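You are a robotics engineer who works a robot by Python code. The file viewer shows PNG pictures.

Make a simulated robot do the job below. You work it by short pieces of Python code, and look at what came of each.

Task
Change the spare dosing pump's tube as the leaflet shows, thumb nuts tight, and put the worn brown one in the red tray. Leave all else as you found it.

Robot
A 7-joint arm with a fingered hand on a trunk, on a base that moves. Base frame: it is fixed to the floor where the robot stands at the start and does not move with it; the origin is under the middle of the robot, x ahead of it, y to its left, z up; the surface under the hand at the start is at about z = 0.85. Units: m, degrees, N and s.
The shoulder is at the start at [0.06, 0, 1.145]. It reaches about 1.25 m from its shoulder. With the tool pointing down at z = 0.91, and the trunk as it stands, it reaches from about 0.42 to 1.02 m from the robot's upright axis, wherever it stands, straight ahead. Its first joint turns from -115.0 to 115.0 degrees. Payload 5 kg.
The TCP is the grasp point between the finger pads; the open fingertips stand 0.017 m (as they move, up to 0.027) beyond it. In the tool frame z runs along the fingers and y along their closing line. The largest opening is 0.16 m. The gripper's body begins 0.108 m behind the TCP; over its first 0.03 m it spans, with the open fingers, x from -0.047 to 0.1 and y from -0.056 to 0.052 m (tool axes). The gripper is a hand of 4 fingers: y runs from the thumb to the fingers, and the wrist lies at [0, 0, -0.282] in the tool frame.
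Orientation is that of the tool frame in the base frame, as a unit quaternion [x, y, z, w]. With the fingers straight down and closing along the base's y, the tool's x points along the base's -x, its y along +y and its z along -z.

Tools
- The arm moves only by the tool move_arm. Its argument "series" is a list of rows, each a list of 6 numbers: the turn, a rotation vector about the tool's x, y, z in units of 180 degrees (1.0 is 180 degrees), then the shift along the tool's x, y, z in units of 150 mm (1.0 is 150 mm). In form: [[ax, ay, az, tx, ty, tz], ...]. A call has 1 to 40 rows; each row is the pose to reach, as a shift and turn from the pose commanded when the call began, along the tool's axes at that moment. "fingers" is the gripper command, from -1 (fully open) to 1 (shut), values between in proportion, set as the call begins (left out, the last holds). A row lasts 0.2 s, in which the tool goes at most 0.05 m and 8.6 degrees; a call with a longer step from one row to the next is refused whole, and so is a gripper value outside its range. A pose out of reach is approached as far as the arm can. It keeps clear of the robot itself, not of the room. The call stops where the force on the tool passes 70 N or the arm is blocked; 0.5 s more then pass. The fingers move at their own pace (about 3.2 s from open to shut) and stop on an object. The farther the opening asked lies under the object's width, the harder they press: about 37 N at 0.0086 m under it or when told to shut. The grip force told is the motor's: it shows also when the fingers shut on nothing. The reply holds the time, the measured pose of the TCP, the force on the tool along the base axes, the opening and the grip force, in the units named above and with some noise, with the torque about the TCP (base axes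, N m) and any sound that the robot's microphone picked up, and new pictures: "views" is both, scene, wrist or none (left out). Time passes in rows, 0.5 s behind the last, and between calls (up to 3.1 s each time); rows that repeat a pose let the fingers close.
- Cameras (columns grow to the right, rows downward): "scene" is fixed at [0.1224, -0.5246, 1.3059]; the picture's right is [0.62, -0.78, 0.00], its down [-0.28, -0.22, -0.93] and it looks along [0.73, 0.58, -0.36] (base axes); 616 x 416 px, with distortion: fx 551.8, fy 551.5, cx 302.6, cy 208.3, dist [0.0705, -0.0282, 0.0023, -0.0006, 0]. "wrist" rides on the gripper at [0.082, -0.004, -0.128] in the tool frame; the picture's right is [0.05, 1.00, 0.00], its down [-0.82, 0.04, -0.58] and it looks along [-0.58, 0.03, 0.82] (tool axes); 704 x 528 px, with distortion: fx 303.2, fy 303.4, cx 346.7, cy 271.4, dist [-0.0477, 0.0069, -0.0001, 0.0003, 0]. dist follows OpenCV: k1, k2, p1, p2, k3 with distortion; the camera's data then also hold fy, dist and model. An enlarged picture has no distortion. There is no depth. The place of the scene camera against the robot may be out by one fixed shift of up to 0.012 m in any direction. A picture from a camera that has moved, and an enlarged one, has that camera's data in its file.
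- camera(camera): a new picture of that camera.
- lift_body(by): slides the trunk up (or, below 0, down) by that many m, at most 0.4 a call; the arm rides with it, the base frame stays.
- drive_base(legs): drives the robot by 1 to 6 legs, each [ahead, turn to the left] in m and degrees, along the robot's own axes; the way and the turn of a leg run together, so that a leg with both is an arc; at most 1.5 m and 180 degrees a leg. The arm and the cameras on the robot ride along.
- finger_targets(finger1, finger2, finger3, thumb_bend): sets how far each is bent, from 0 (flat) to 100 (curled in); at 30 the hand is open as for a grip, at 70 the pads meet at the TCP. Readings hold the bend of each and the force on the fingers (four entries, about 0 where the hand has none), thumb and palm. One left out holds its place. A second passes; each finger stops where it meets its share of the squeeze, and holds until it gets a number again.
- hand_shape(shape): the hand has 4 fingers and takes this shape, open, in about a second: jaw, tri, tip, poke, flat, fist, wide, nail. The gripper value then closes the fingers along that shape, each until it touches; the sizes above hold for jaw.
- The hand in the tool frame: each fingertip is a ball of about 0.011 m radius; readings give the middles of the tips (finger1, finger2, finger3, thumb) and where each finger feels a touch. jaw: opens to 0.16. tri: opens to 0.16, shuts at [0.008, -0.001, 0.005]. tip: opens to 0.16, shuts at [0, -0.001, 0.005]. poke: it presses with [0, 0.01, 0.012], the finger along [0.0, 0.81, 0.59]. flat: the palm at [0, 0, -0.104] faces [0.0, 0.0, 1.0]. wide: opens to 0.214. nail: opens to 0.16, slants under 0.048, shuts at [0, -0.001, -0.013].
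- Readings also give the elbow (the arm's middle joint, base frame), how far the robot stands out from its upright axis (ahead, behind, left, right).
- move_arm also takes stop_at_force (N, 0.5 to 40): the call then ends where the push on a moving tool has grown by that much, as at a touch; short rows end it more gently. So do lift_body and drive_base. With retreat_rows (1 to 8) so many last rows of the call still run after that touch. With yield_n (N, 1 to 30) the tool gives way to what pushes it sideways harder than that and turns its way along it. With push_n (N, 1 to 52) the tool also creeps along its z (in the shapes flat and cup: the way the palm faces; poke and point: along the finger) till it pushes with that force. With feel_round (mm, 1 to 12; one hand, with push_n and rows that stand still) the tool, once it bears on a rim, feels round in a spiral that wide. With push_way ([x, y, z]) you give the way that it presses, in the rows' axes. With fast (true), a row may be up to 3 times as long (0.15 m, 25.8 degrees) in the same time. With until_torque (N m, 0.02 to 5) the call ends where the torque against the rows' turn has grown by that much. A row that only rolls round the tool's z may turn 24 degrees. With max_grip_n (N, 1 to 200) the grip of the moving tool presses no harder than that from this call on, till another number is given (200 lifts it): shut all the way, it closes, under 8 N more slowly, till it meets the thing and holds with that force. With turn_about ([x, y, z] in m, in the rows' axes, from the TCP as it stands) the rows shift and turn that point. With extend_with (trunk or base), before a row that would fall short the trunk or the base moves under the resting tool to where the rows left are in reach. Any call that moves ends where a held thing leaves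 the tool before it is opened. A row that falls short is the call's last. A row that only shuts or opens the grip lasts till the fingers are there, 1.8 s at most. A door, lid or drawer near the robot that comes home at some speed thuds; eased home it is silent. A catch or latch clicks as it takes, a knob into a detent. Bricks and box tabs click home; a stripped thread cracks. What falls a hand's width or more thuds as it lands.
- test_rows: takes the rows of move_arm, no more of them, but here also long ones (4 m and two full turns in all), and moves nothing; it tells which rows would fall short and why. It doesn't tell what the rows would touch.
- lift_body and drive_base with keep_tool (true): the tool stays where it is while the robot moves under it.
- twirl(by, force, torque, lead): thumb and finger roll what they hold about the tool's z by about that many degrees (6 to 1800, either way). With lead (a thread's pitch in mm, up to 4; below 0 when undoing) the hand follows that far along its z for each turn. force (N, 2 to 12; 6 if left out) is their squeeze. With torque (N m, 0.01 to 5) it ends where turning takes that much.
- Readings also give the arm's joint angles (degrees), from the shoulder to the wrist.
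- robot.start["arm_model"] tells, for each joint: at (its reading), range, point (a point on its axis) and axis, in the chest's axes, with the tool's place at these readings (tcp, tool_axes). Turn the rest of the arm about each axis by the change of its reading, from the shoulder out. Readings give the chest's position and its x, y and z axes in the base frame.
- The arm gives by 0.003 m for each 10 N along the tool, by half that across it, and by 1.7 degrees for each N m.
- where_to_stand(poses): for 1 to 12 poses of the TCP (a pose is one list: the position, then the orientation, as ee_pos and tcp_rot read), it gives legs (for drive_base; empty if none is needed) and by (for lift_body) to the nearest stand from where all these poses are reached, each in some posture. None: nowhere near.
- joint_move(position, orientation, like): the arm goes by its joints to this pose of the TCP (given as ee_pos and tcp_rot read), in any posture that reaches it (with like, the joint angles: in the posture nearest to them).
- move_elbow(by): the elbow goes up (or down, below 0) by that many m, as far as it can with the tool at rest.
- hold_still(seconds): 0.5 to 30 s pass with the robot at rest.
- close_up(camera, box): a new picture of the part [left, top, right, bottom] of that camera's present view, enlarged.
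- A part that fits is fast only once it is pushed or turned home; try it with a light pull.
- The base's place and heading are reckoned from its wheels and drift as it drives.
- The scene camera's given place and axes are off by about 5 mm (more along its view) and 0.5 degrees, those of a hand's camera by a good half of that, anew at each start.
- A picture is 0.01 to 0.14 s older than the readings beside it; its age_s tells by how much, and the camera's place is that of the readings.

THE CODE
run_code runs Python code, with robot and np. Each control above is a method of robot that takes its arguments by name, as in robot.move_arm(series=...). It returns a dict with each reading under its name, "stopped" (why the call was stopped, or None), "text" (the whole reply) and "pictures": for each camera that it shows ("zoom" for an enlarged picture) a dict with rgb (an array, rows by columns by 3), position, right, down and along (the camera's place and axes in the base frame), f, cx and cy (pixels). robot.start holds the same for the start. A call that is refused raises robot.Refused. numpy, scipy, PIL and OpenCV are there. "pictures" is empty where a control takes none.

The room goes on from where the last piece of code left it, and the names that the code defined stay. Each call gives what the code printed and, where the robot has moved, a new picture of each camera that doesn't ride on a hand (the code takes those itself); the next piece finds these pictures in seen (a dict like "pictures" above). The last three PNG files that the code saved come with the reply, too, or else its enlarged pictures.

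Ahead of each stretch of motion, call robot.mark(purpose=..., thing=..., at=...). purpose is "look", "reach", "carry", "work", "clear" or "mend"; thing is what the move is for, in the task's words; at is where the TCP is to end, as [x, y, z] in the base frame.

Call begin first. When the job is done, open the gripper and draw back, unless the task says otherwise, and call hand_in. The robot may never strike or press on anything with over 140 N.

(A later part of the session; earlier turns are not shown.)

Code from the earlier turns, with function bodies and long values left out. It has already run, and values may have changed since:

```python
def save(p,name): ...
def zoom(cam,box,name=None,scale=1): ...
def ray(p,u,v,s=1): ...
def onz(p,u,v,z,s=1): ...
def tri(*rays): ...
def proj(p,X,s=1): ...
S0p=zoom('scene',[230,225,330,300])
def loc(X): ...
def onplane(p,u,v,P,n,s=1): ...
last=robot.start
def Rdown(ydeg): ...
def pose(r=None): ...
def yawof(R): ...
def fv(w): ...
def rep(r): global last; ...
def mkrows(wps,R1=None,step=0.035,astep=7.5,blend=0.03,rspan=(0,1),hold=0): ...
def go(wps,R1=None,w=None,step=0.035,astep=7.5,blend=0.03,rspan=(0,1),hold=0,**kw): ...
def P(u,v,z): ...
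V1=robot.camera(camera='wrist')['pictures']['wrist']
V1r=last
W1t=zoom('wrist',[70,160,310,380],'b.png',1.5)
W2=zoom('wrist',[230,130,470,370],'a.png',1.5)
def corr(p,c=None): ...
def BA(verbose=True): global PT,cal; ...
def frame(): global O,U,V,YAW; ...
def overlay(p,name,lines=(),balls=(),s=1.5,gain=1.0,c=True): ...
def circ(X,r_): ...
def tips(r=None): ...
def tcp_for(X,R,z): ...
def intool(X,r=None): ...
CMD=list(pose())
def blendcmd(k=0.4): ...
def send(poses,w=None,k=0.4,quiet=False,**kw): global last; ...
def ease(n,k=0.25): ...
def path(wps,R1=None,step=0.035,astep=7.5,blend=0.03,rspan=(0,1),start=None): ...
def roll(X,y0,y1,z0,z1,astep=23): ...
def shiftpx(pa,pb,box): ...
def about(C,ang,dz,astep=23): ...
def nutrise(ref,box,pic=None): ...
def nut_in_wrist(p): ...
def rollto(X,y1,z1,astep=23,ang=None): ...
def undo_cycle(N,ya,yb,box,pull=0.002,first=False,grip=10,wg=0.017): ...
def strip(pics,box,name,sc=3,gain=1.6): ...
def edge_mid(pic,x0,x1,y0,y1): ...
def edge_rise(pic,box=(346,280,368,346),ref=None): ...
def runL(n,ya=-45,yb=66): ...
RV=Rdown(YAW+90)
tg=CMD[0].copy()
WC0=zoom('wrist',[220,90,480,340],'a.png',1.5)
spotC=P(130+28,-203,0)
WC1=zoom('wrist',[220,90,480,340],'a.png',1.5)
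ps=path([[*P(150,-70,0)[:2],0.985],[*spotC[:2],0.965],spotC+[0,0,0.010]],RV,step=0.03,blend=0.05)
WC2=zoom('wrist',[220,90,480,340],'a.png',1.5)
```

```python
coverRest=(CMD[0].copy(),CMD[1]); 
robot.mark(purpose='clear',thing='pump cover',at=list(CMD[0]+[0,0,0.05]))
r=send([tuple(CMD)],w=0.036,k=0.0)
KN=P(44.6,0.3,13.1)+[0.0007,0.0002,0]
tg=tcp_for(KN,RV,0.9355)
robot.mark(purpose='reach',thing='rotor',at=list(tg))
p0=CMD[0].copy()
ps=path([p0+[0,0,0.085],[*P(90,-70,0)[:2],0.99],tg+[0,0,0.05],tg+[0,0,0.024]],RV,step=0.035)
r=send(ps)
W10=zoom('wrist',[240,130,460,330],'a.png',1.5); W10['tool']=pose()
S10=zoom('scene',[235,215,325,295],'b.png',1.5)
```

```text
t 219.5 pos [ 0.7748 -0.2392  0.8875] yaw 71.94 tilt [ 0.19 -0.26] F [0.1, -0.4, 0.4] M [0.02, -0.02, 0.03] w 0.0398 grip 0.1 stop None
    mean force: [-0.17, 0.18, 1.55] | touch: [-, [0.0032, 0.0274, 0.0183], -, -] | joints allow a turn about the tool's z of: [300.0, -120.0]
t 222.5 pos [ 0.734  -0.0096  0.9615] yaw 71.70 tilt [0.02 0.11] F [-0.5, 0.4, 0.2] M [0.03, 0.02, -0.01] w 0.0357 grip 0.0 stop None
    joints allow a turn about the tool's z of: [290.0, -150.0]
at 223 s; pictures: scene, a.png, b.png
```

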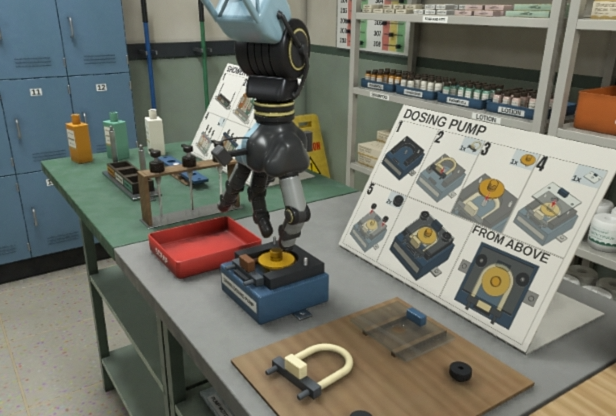

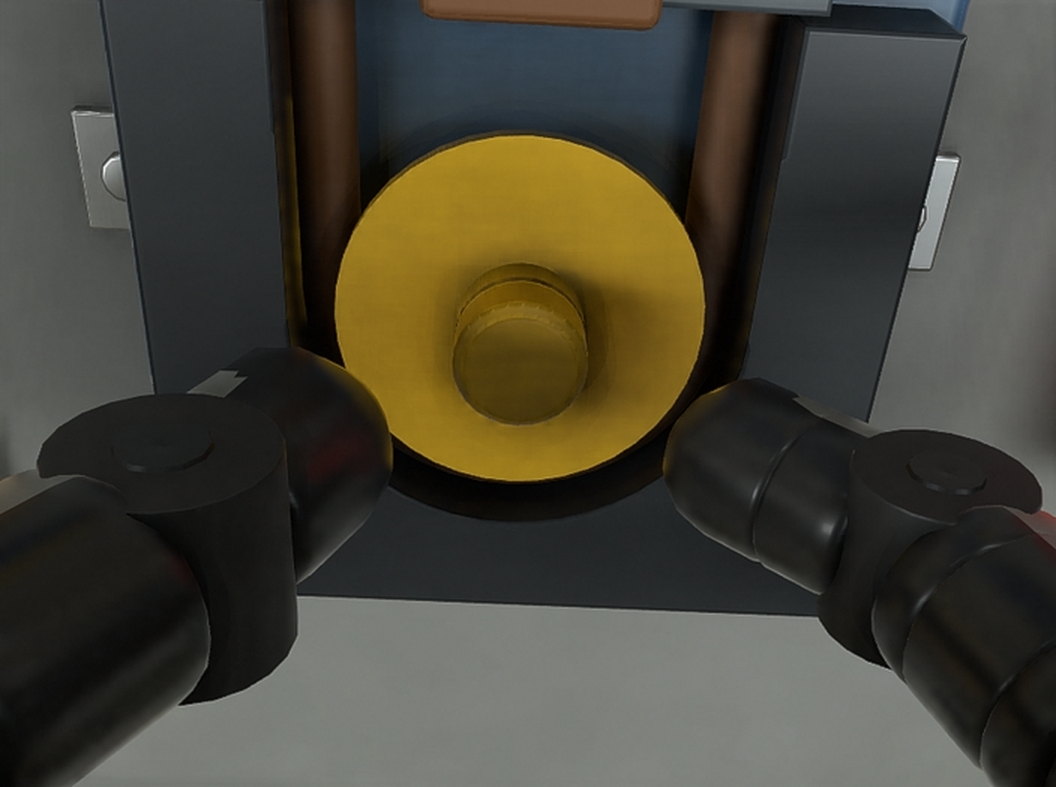

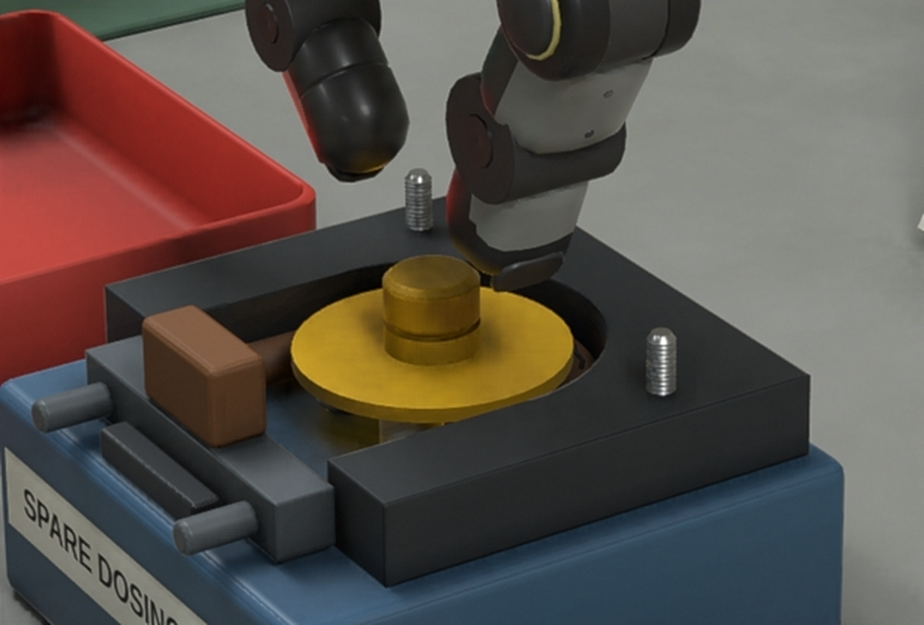

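```python
OFF=np.array([1.2,-2.9,0])  # where a centred thing reads in the tool frame (mm)
e=intool(onz(corr(W10),520.5,368,0.9343,1.5))-OFF; print(e)
tg=CMD[0]+CMD[1].apply([e[0]/1000,e[1]/1000,0])*0.8; tg[2]=0.9366
r=send(path([tg+[0,0,0.012],tg],RV,step=0.008,blend=0.008),w=0.029,stop_at_force=3,k=0.2)
r=send([tuple(CMD)],w=0.0,max_grip_n=25,k=0.0)
print(last['finger forces'],last['fingertips'])
rotorGrip=(CMD[0].copy(),CMD[1]); rotorGripMeas=pose()
WR0=zoom('wrist',[220,90,480,340],'a.png',1.5); WR0['tool']=pose()
SR0=zoom('scene',[235,215,325,295],'b.png',1.5)
```

```text
[-0.9854 -0.8421 27.1927]
t 224.0 pos [ 0.7345 -0.0093  0.9383] yaw 71.70 tilt [0.02 0.11] F [0.7, -0.1, 0.1] M [0.01, 0.02, -0.02] w 0.0289 grip 0.1 stop None
    joints allow a turn about the tool's z of: [290.0, -150.0]
t 225.5 pos [ 0.7344 -0.0095  0.9384] yaw 71.70 tilt [0.02 0.11] F [0.5, -0.8, 0.1] M [-0.06, -0.02, 0.04] w 0.0162 grip 24.4 stop None
    mean force: [-0.2, -0.21, -0.01] | touch: [-, [0.001, 0.009, 0.0059], -, [0.0022, -0.0101, 0.0076]] | joints allow a turn about the tool's z of: [290.0, -150.0]
[0.0, 20.8, 0.0, 0.0, 20.8, 0.0] [[0.0299, 0.113, -0.0047], [-0.001, 0.0156, 0.0055], [-0.0309, 0.1126, -0.0048], [-0.0002, -0.0188, 0.0029]]
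at 226 s; pictures: scene, a.png, b.png
```

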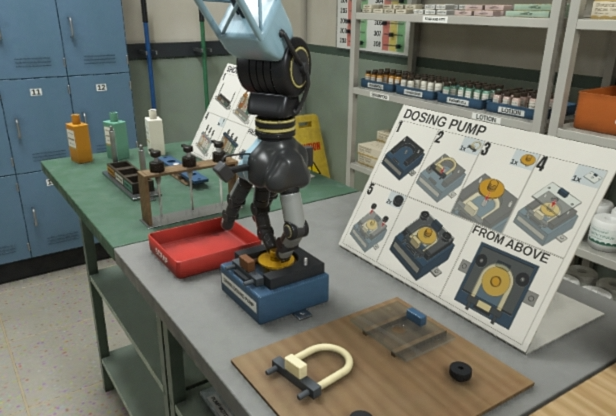

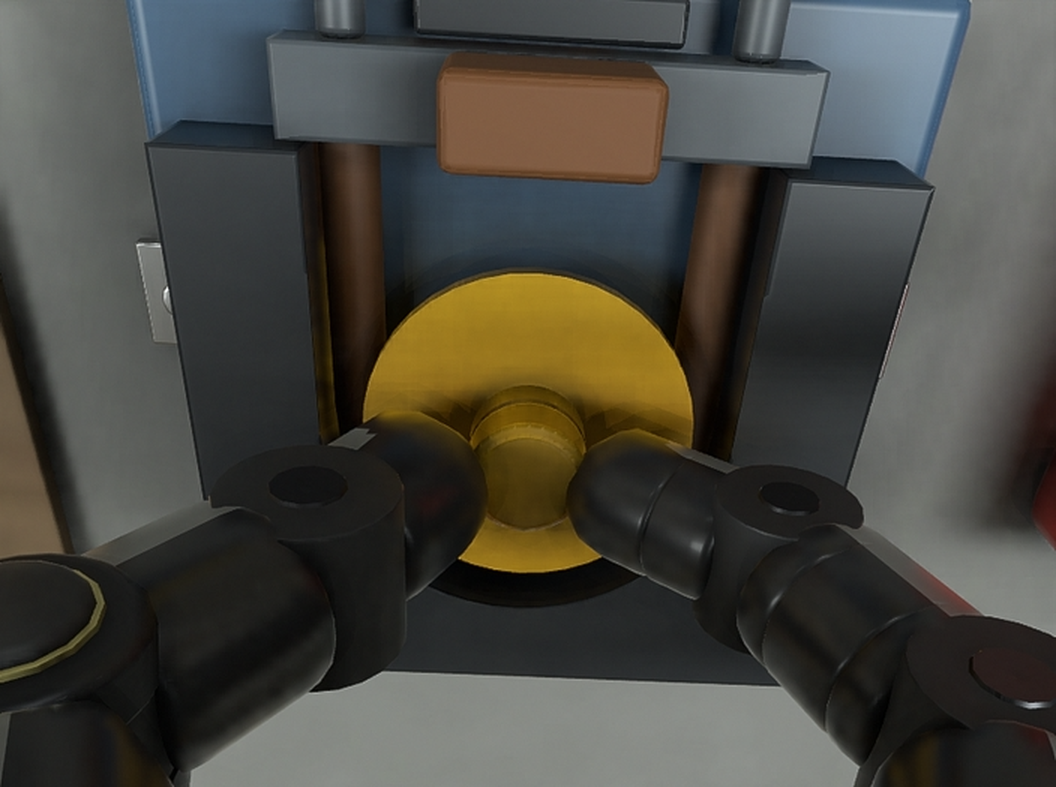

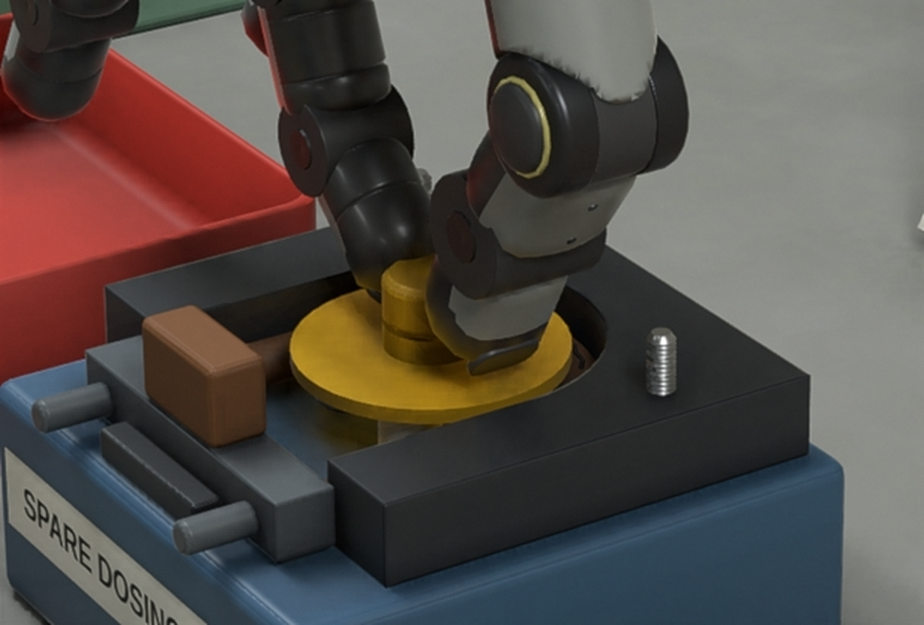

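```python
spotRo=P(48,-315,0); spotRo[2]=0.8585+(0.9372-0.9041)
robot.mark(purpose='carry',thing='rotor',at=list(spotRo))
r=send(path([CMD[0]+[0,0,0.042]],RV,step=0.006),stop_at_force=14,k=0.0)
WR1=zoom('wrist',[220,90,480,340],'a.png',1.5); WR1['tool']=pose()
SR1=zoom('scene',[240,205,315,285],'b.png',1.5)
```

```text
t 228.0 pos [ 0.7342 -0.0113  0.9782] yaw 71.70 tilt [0.04 0.23] F [-0.1, -0.4, -1.0] M [0.02, 0.0, 0.02] w 0.016 grip 25.6 stop None
    touch: [-, [0.0002, 0.0094, 0.0059], -, [0.0015, -0.0099, 0.0073]] | joints allow a turn about the tool's z of: [290.0, -150.0]
at 228 s; pictures: scene, a.png, b.png
```

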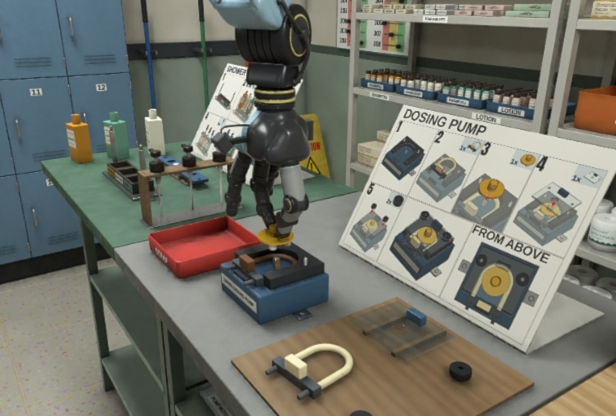

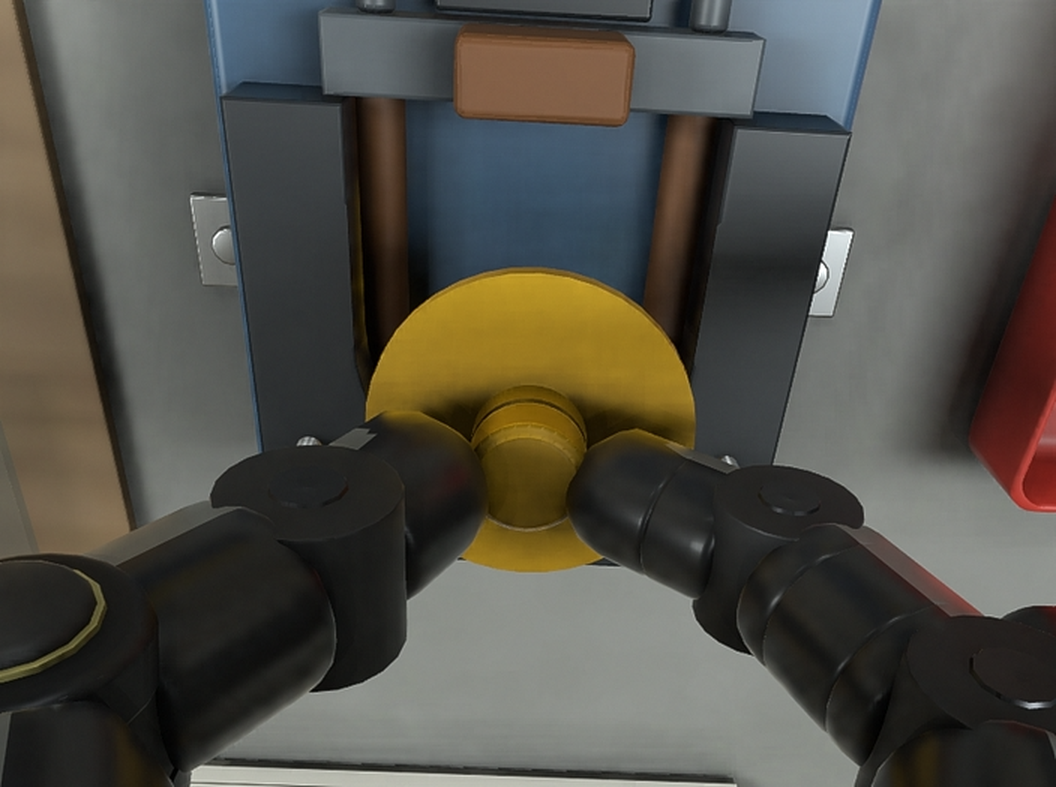

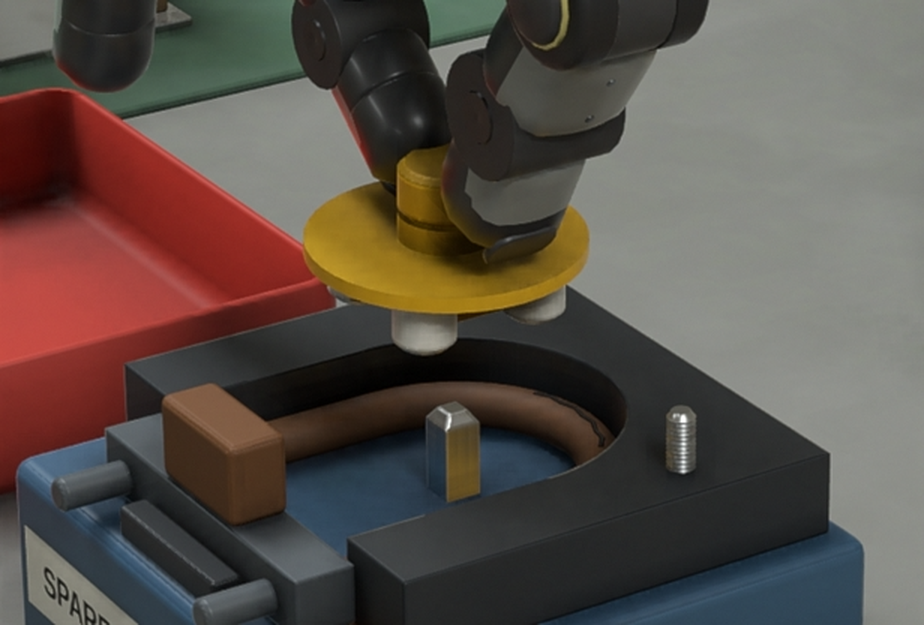

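```python
ps=path([[*P(46,-120,0)[:2],0.99],[*spotRo[:2],0.96],spotRo+[0,0,0.011]],RV,step=0.035,blend=0.05)
r=send(ps)
r=send(path([spotRo-[0,0,0.006]],RV,step=0.003),stop_at_force=2.5)
Sn=zoom('scene',[360,335,470,416],'b.png',1.5)
WR2=zoom('wrist',[220,90,480,340],'a.png',1.5); WR2['tool']=pose()
```

```text
t 231.1 pos [ 0.6348 -0.3113  0.902 ] yaw 71.81 tilt [-0.08  0.24] F [0.5, -0.7, -1.0] M [0.02, -0.01, -0.01] w 0.016 grip 24.8 stop None
    touch: [-, [0.001, 0.0092, 0.0059], -, [0.0024, -0.0104, 0.0071]] | joints allow a turn about the tool's z of: [320.0, -120.0]
t 232.8 pos [ 0.6361 -0.3107  0.8935] yaw 71.81 tilt [0.02 0.11] F [0.8, -0.3, 1.5] M [-0.01, -0.01, 0.0] w 0.016 grip 25.5 stop stopped in row 6: the force on the tool changed by as much as was asked; the commanded pose now lies on the row's line, as far along as the tool got
    touch: [-, [0.0015, 0.0097, 0.0068], -, [0.0022, -0.0099, 0.0073]] | joints allow a turn about the tool's z of: [320.0, -120.0] | stopped in row 6: the force on the tool changed by as much as was asked; the commanded pose now lies on the row's line, as far along as the tool got
at 233 s; pictures: scene, b.png, a.png
```

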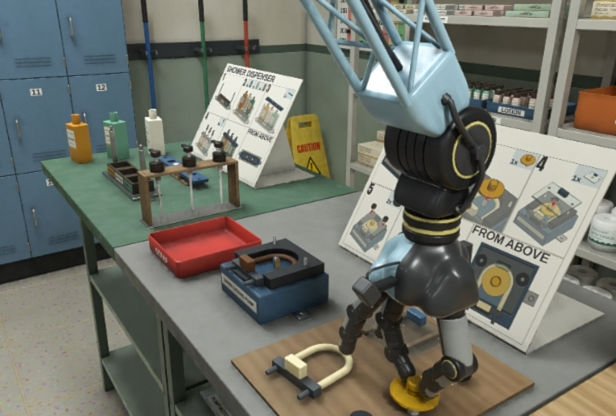

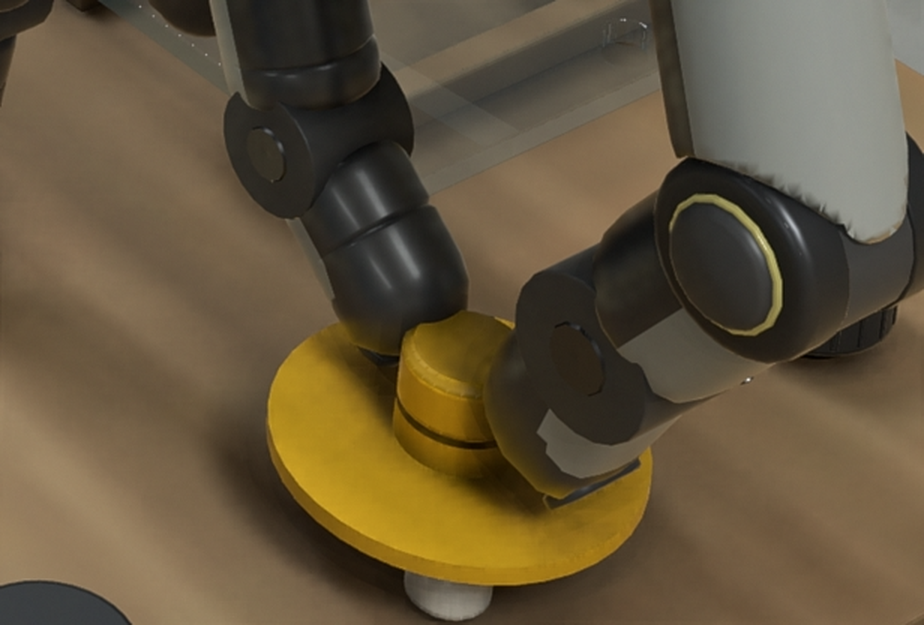

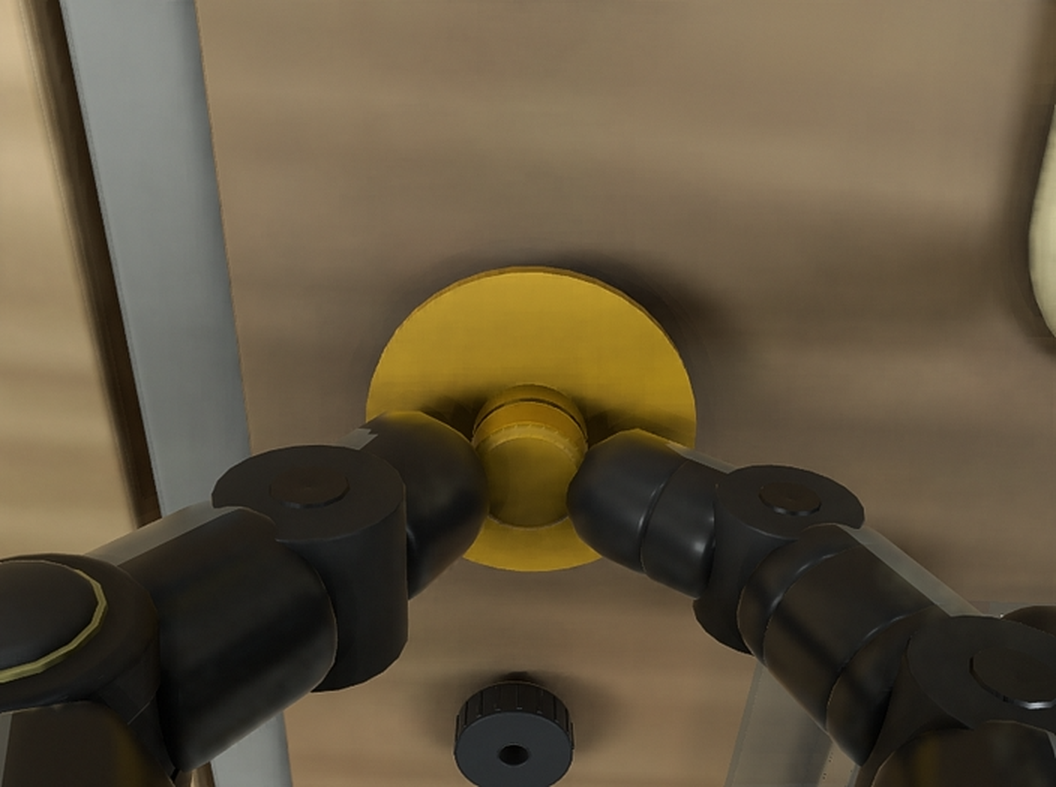

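```python
rotorRest=(CMD[0].copy(),CMD[1]); SRo=Sn
robot.mark(purpose='clear',thing='rotor',at=list(CMD[0]+[0,0,0.05]))
r=send([tuple(CMD)],w=0.030,k=0.0)
WR3=zoom('wrist',[220,90,480,340]); WR3['tool']=pose()
SRo2=zoom('scene',[360,335,470,416],'c.png',1.5)
print([loc(onz(corr(WR0),*q,0.9345,1.5)).round(1) for q in ((438,72),(668,83),(658,184),(440,173))], 'knob',loc(onz(corr(WR0),528,482,0.9343,1.5)))
print([loc(onz(corr(S0p),*q,0.9345,1.6)).round(1) for q in ((127,273),(182,256),(268,319),(213,338))])
TB=P(-7.7,-0.5,13.3)+[0.0007,0.0002,0]
tg=tcp_for(TB,RV,0.9350)
robot.mark(purpose='reach',thing='worn brown tube',at=list(tg))
p0=CMD[0].copy()
ps=path([p0+[0,0,0.08],[*P(10,-100,0)[:2],0.99],tg+[0,0,0.05],tg+[0,0,0.024]],RV,step=0.035)
r=send(ps,w=0.039)
W11=zoom('wrist',[240,130,460,330],'a.png',1.5); W11['tool']=pose()
S11=zoom('scene',[135,195,335,320],'b.png',1.5)
```

```text
t 234.3 pos [ 0.6359 -0.3108  0.893 ] yaw 71.70 tilt [0.04 0.23] F [-0.4, -0.4, 0.0] M [0.03, -0.03, 0.02] w 0.0298 grip 0.0 stop None
    mean force: [0.06, 0.19, 0.6] | joints allow a turn about the tool's z of: [320.0, -120.0]
[array([-11.7, -16.4,  13.3]), array([-11.9,  12.1,  13.3]), array([-0.1, 12.5, 13.3]), array([  0. , -16.1,  13.3])] knob [45.7634 -1.9906 13.0835]
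[array([-13.3,  14.6,  13.3]), array([-2.2, 15.3, 13.3]), array([ -1.9, -14.7,  13.3]), array([-13.1, -15.8,  13.3])]
t 237.9 pos [0.682  0.0062 0.958 ] yaw 71.70 tilt [-0.09  0.13] F [-0.2, -0.3, 0.5] M [0.0, 0.0, 0.01] w 0.0373 grip 0.1 stop None
    joints allow a turn about the tool's z of: [290.0, -150.0]
at 238 s; pictures: scene, c.png, a.png, b.png
```

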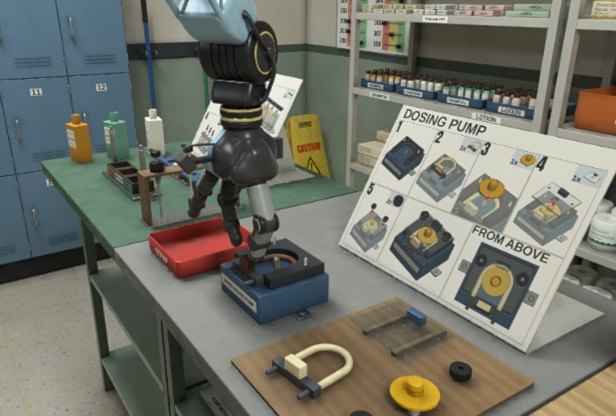

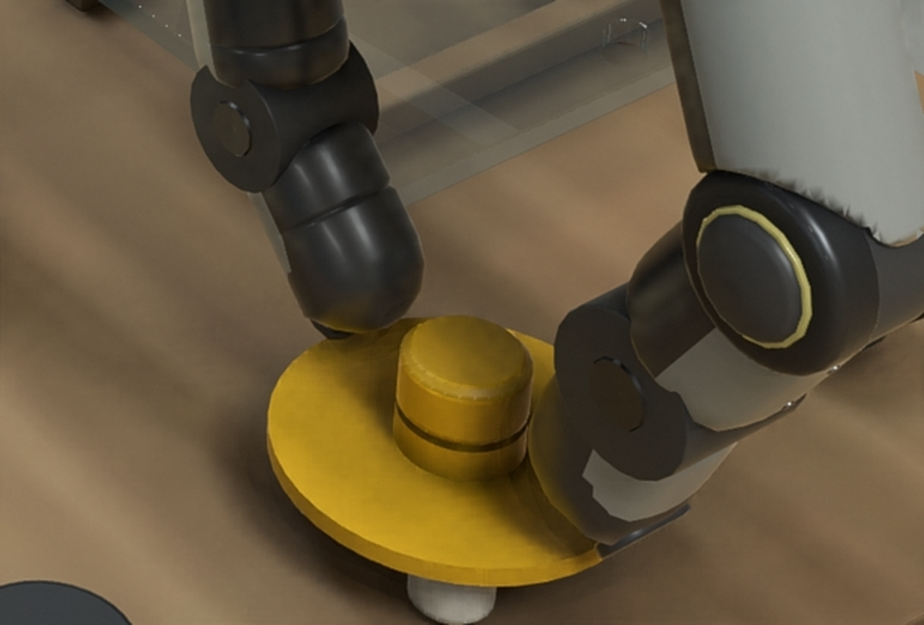

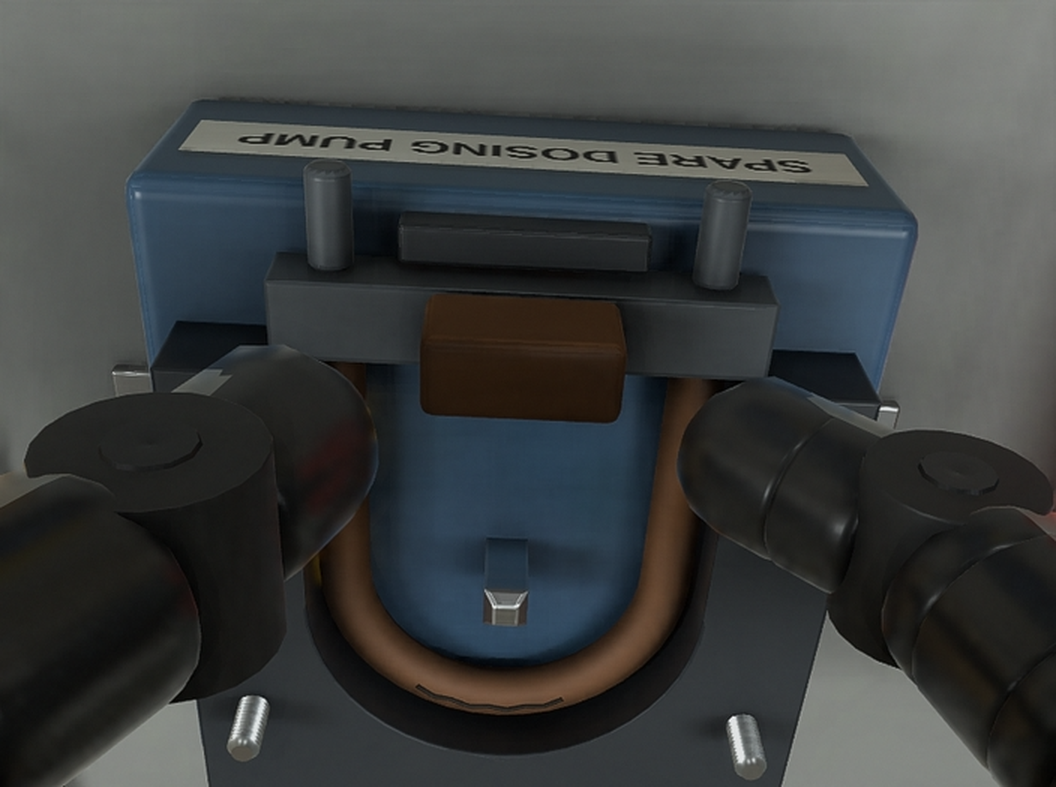

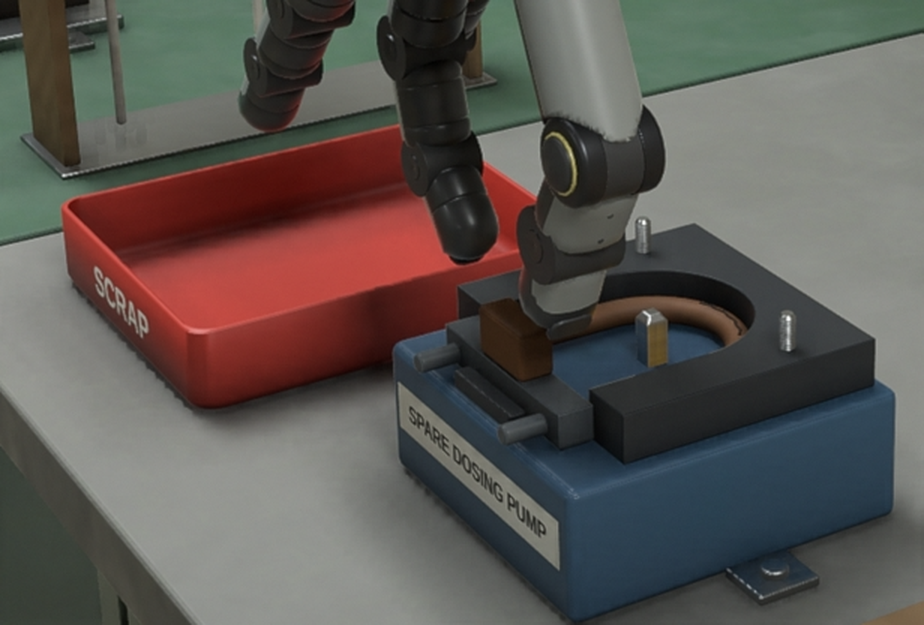

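```python
cs=[onz(corr(W11),*q,0.9345,1.5) for q in ((421,342),(626,351),(618,423),(422,413))]
e=intool(np.mean(cs,0))-OFF; print(e,[loc(c).round(1) for c in cs])
V1['tool']=pose(V1r)
V1c=corr(V1); S11c=corr(S11)
for a,b in (((200,333),(398,65)),((64,204),None)):
    if b: X,er=tri(ray(S11c,*a,1.5),ray(V1c,*b)); print('tray corner',loc(X),X,er)
zr=X[2]
print([loc(onz(V1c,*q,zr)).round(0) for q in ((398,65),(456,235),(613,175))],loc(onz(S11c,64,204,zr,1.5)))
tg=CMD[0]+CMD[1].apply([e[0]/1000,e[1]/1000,0])*0.8; tg[2]=0.9352
r=send(path([tg+[0,0,0.012],tg],RV,step=0.008,blend=0.008),stop_at_force=3,k=0.2)
r=send([tuple(CMD)],w=0.010,max_grip_n=25,k=0.0)
print(last['finger forces'],last['fingertips'])
tubeGrip=(CMD[0].copy(),CMD[1]); tubeGripMeas=pose()
WT0=zoom('wrist',[220,150,480,400],'a.png',1.5); WT0['tool']=pose()
ST0=zoom('scene',[215,215,325,305],'b.png',1.5)
```

```text
[-0.1413 -0.1123 23.4975] [array([-13.8, -16.6,  13.3]), array([-13.9,  12. ,  13.3]), array([-2.5, 12. , 13.3]), array([ -2.7, -16.4,  13.3])]
tray corner [-67.1843 133.6126 -31.1353] [0.6663 0.1512 0.8901] [0.0006707930659645063, 0.0006707930659644587]
[array([-68., 134., -31.]), array([ 91., 133., -31.]), array([ 95., 279., -31.])] [-67.3378 275.8552 -31.1353]
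t 239.7 pos [0.6807 0.0049 0.9359] yaw 71.70 tilt [0.02 0.11] F [0.8, 0.0, 1.4] M [-0.04, -0.01, -0.03] w 0.0374 grip 0.1 stop stopped in row 4: the force on the tool changed by as much as was asked; the commanded pose now lies on the row's line, as far along as the tool got
    touch: [-, -, -, [-0.0063, -0.0357, 0.0192]] | joints allow a turn about the tool's z of: [290.0, -150.0] | stopped in row 4: the force on the tool changed by as much as was asked; the commanded pose now lies on the row's line, as far along as the tool got
t 241.0 pos [0.6807 0.0051 0.9356] yaw 71.70 tilt [0.02 0.11] F [-0.5, 1.3, -0.1] M [0.01, -0.01, -0.02] w 0.0254 grip 25.1 stop None
    mean force: [-0.15, -0.4, 0.13] | touch: [-, [-0.0003, 0.0159, 0.0057], -, [0.0, -0.0146, 0.0041]] | joints allow a turn about the tool's z of: [290.0, -150.0]
[0.0, 23.6, 0.0, 0.1, 23.6, 0.0] [[0.0307, 0.111, -0.0038], [-0.0005, 0.0219, 0.0062], [-0.0297, 0.1104, -0.0055], [0.0008, -0.0242, 0.0024]]
at 241 s; pictures: scene, a.png, b.png
```

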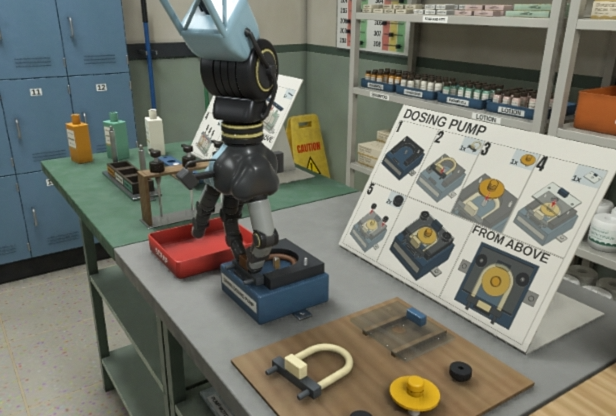

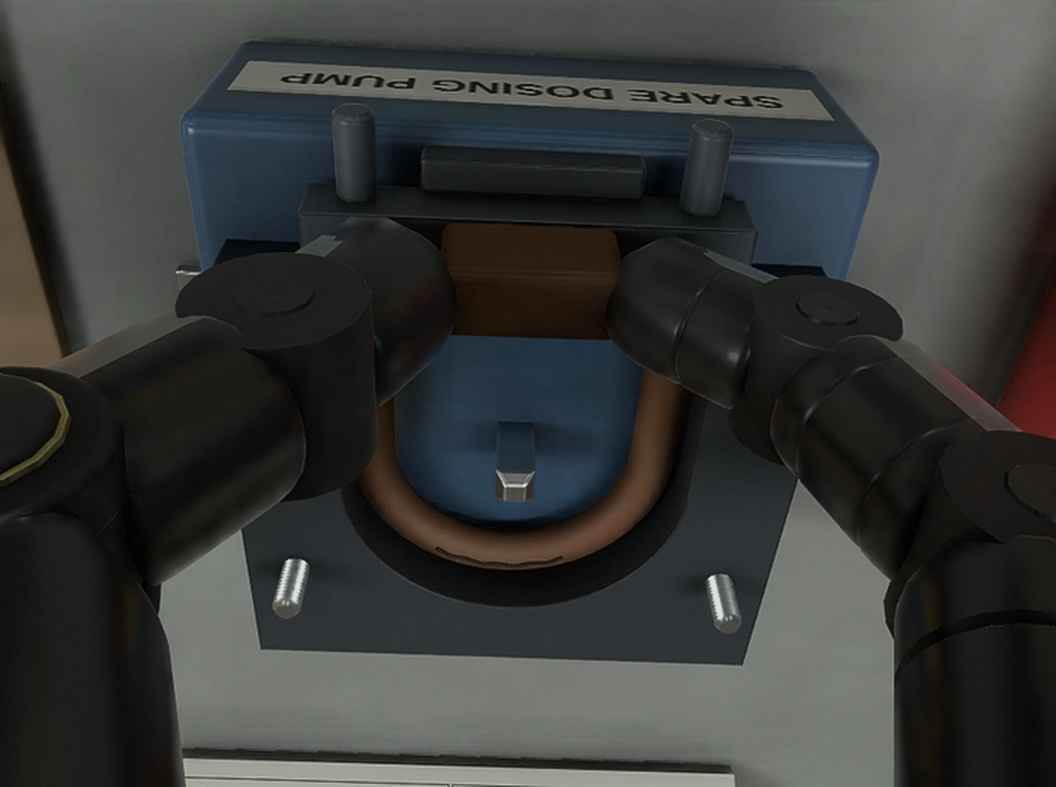

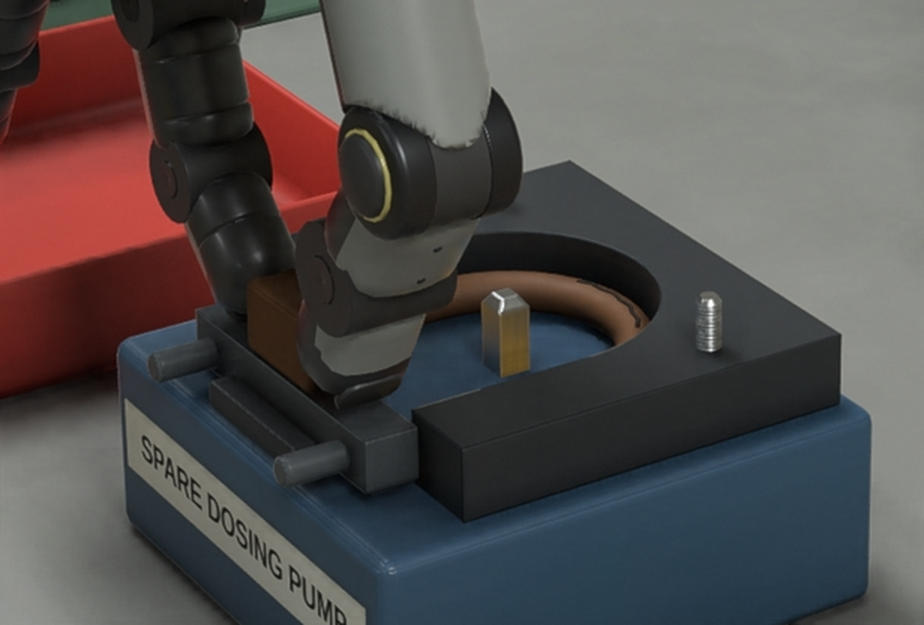

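```python
print('dispenser plate',loc(onz(S11c,63,178,0.852,1.5)),loc(onz(S11c,495,82,0.852,1.5)),'table edge',loc(onz(S11c,5,243,0.85,1.5)))
spotT=P(-20,203,0); spotT[2]=0.8845
robot.mark(purpose='carry',thing='worn brown tube',at=list(spotT))
r=send(path([CMD[0]+[0,0,0.035]],RV,step=0.006),stop_at_force=15,k=0.0)
WT1=zoom('wrist',[220,150,480,400],'a.png',1.5); WT1['tool']=pose()
ST1=zoom('scene',[215,205,325,305],'b.png',1.5)
```

```text
dispenser plate [-30.6764 393.108  -69.2165] [190.371  393.2602 -69.2165] table edge [-74.462  341.4986 -71.2165]
t 243.0 pos [0.6821 0.0058 0.9719] yaw 71.70 tilt [0.02 0.11] F [-0.3, 1.3, -0.3] M [-0.01, 0.01, 0.04] w 0.0253 grip 25.5 stop None
    touch: [-, [0.0005, 0.015, 0.0052], -, [-0.0007, -0.0138, 0.0035]] | joints allow a turn about the tool's z of: [290.0, -150.0]
at 243 s; pictures: scene, a.png, b.png
```

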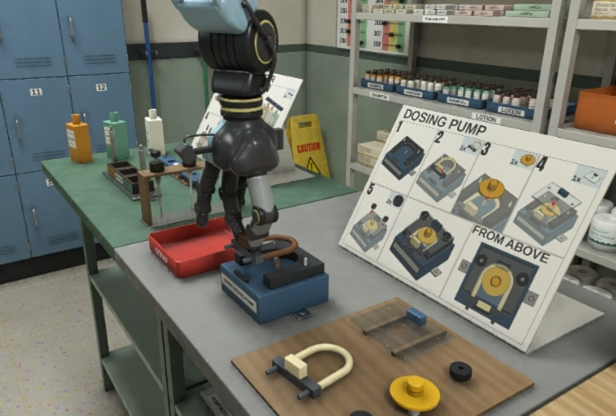

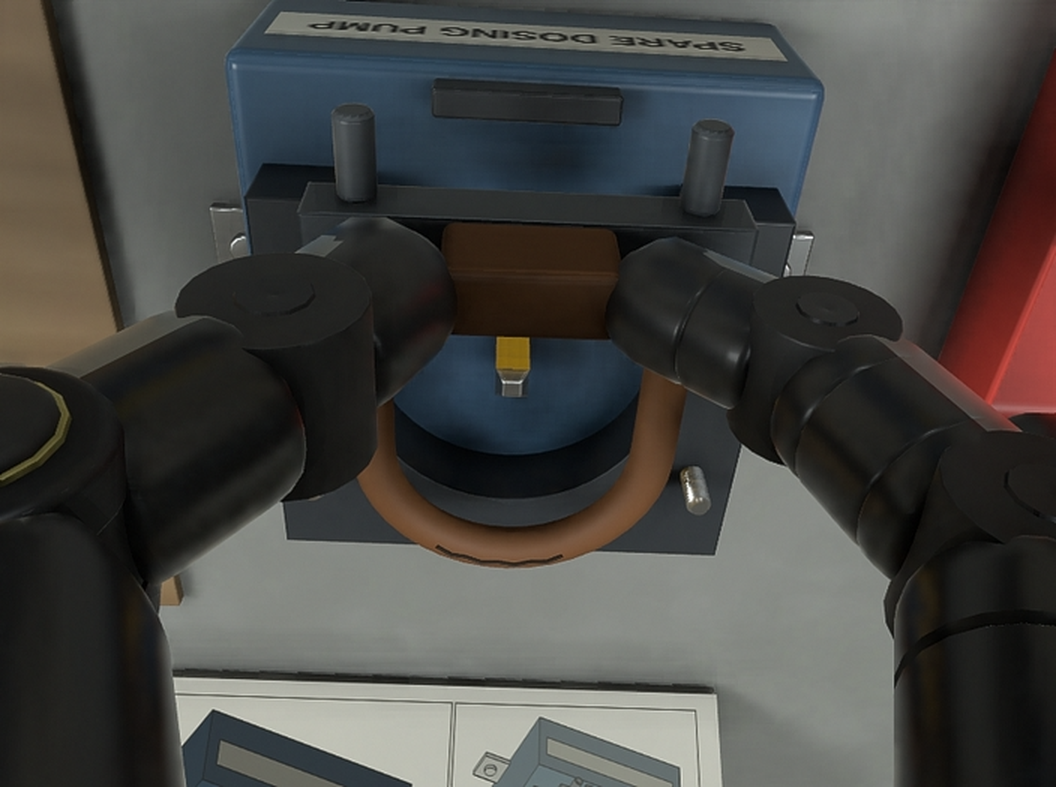

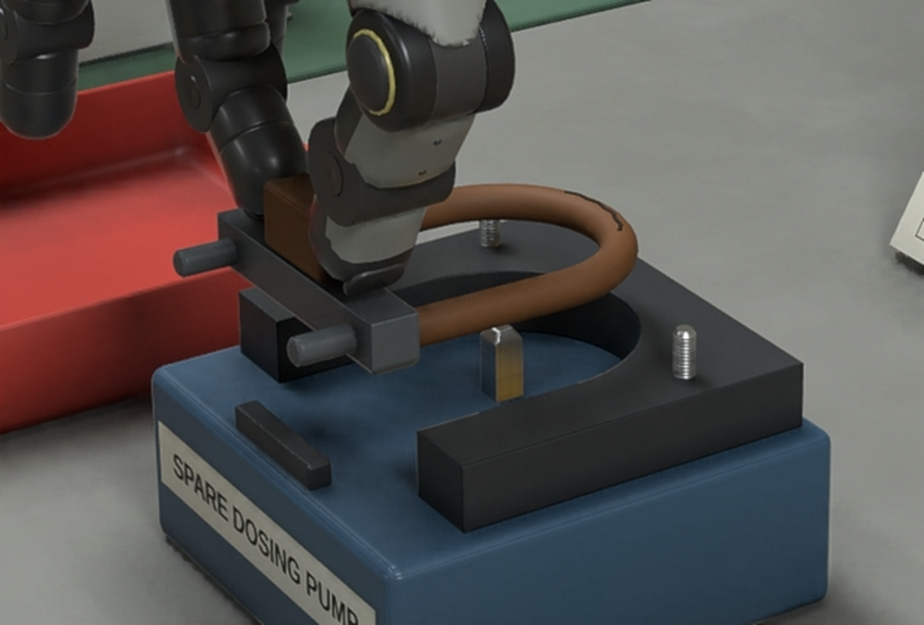

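```python
p0=CMD[0].copy()
ps=path([p0+[0,0,0.015],[*spotT[:2],0.975],spotT+[0,0,0.011]],RV,step=0.03,blend=0.04)
r=send(ps)
r=send(path([spotT-[0,0,0.006]],RV,step=0.003),stop_at_force=2.5)
print(last['finger forces'])
Wn=zoom('wrist',[160,110,540,420],'a.png',1.5)
Sn=zoom('scene',[120,185,280,295],'b.png',1.5)
```

```text
t 246.0 pos [0.7341 0.2045 0.8962] yaw 71.70 tilt [-0.09  0.13] F [0.2, 0.0, -1.2] M [-0.02, 0.0, 0.0] w 0.0253 grip 24.5 stop None
    touch: [-, [0.0005, 0.0149, 0.0058], -, [0.0006, -0.0146, 0.0044]] | joints allow a turn about the tool's z of: [270.0, -160.0]
t 247.7 pos [0.7334 0.203  0.8877] yaw 71.70 tilt [0.04 0.23] F [-0.1, -0.3, 1.9] M [0.07, -0.02, 0.01] w 0.0255 grip 24.9 stop stopped in row 6: the force on the tool changed by as much as was asked; the commanded pose now lies on the row's line, as far along as the tool got
    touch: [-, [-0.0006, 0.0153, 0.0065], -, [-0.0006, -0.0145, 0.0042]] | joints allow a turn about the tool's z of: [270.0, -160.0] | stopped in row 6: the force on the tool changed by as much as was asked; the commanded pose now lies on the row's line, as far along as the tool got
[0.0, 24.2, 0.0, 0.0, 24.5, 0.0]
at 248 s; pictures: scene, a.png, b.png
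```

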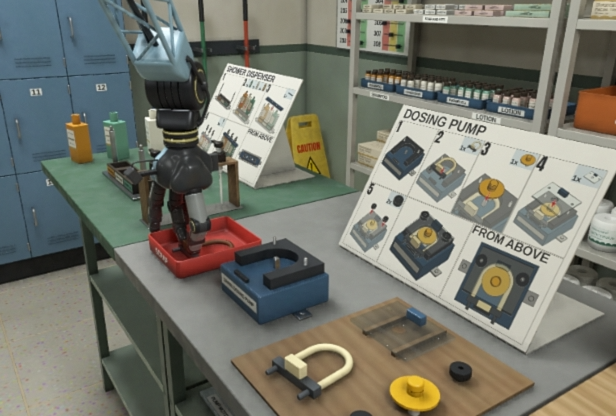

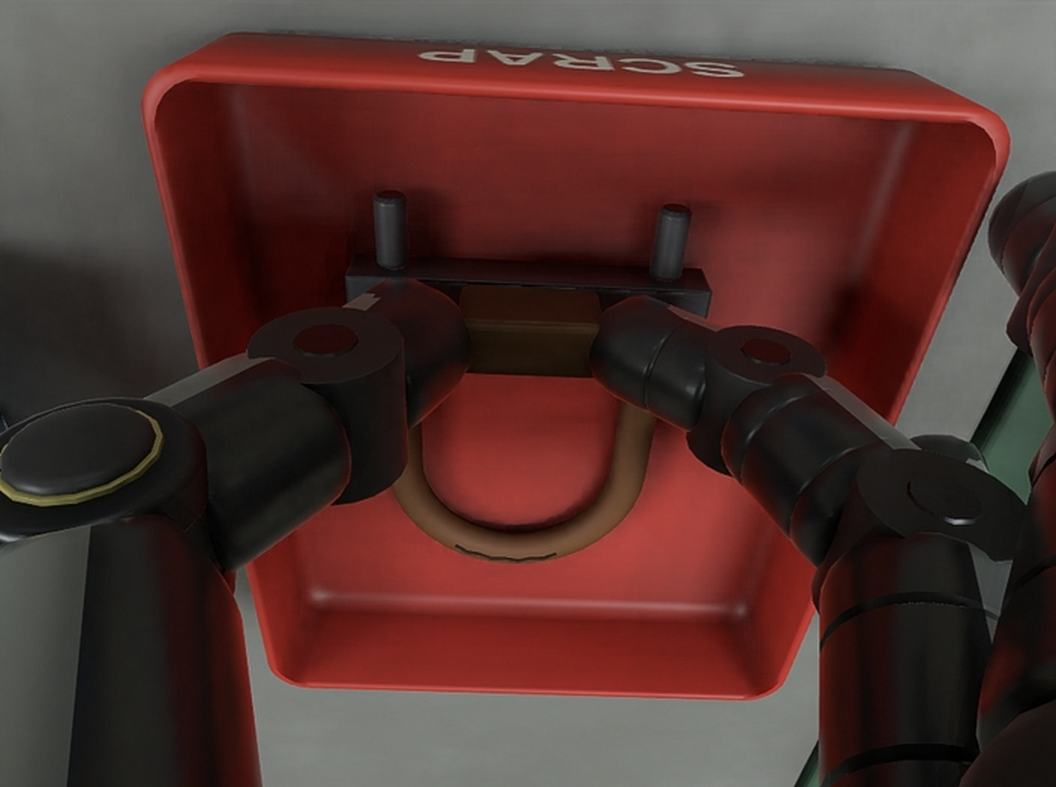

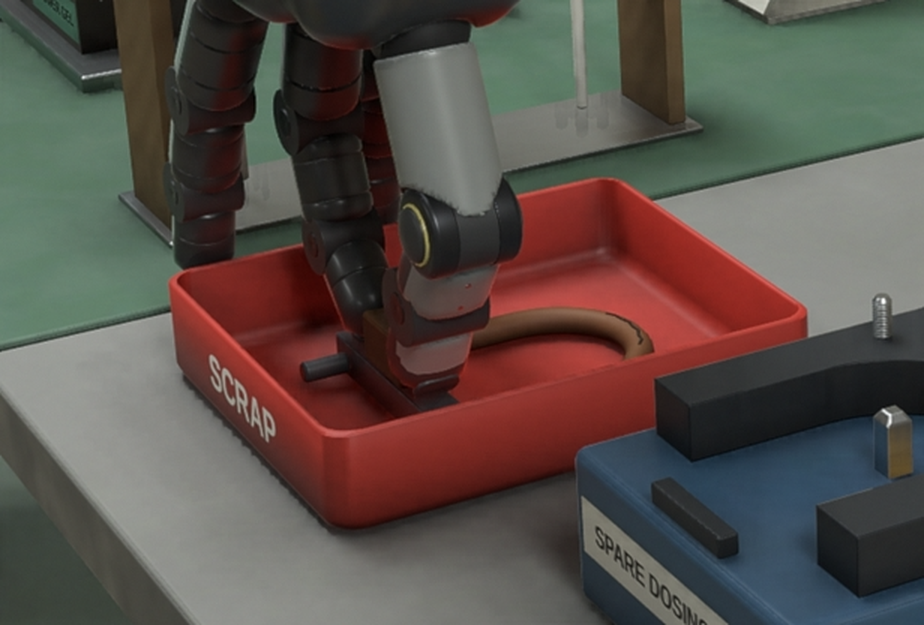

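```python
robot.mark(purpose='clear',thing='worn brown tube',at=list(CMD[0]+[0,0,0.06]))
r=send([tuple(CMD)],w=0.038,k=0.0)
St=zoom('scene',[255,330,375,410],'b.png',1.6); Stc=corr(St)
bar=[onz(Stc,*q,0.8713,1.6) for q in ((138,254),(200,221),(544,466),(479,503))]
tab=[onz(Stc,*q,0.8885,1.6) for q in ((243,235),(301,202),(428,291),(365,323))]
print([loc(b).round(1) for b in bar],[loc(b).round(1) for b in tab])
d=(bar[0]+bar[1])-(bar[2]+bar[3]); yT=np.degrees(np.arctan2(d[1],d[0])); print(yT,loc(np.mean(bar,0)),loc(np.mean(tab,0)))
W1tc=corr(W1t)
print([loc(onz(W1tc,*q,0.8713,1.5)).round(1) for q in ((336,245),(369,273),(195,366),(232,391))])
print('pump base corners',[loc(onz(corr(W2),*q,0.904,1.5)).round(0) for q in ((77,100),(677,125))])
```

```text
t 249.2 pos [0.7334 0.203  0.8873] yaw 71.70 tilt [0.02 0.11] F [0.5, -0.2, -0.1] M [-0.04, -0.03, -0.03] w 0.0392 grip 0.0 stop None
    mean force: [0.02, -0.09, 0.99] | joints allow a turn about the tool's z of: [270.0, -160.0]
[array([ -61.7, -162.8,  -49.9]), array([ -49.3, -160.9,  -49.9]), array([ -38.7, -239. ,  -49.9]), array([ -51.2, -240.5,  -49.9])] [array([ -58.1, -188.1,  -32.7]), array([ -46.3, -186. ,  -32.7]), array([ -42.6, -214.9,  -32.7]), array([ -54.5, -216. ,  -32.7])]
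79.56138265982207 [ -50.2079 -200.7858  -49.9165] [ -50.3958 -201.228   -32.7165]
[array([ -62. , -168.5,  -49.9]), array([ -50.6, -167.4,  -49.9]), array([ -52.1, -246.7,  -49.9]), array([ -39.8, -244.6,  -49.9])]
pump base corners [array([-21.,  63., -17.]), array([103.,  63., -17.])]
at 249 s; pictures: scene, b.png
```

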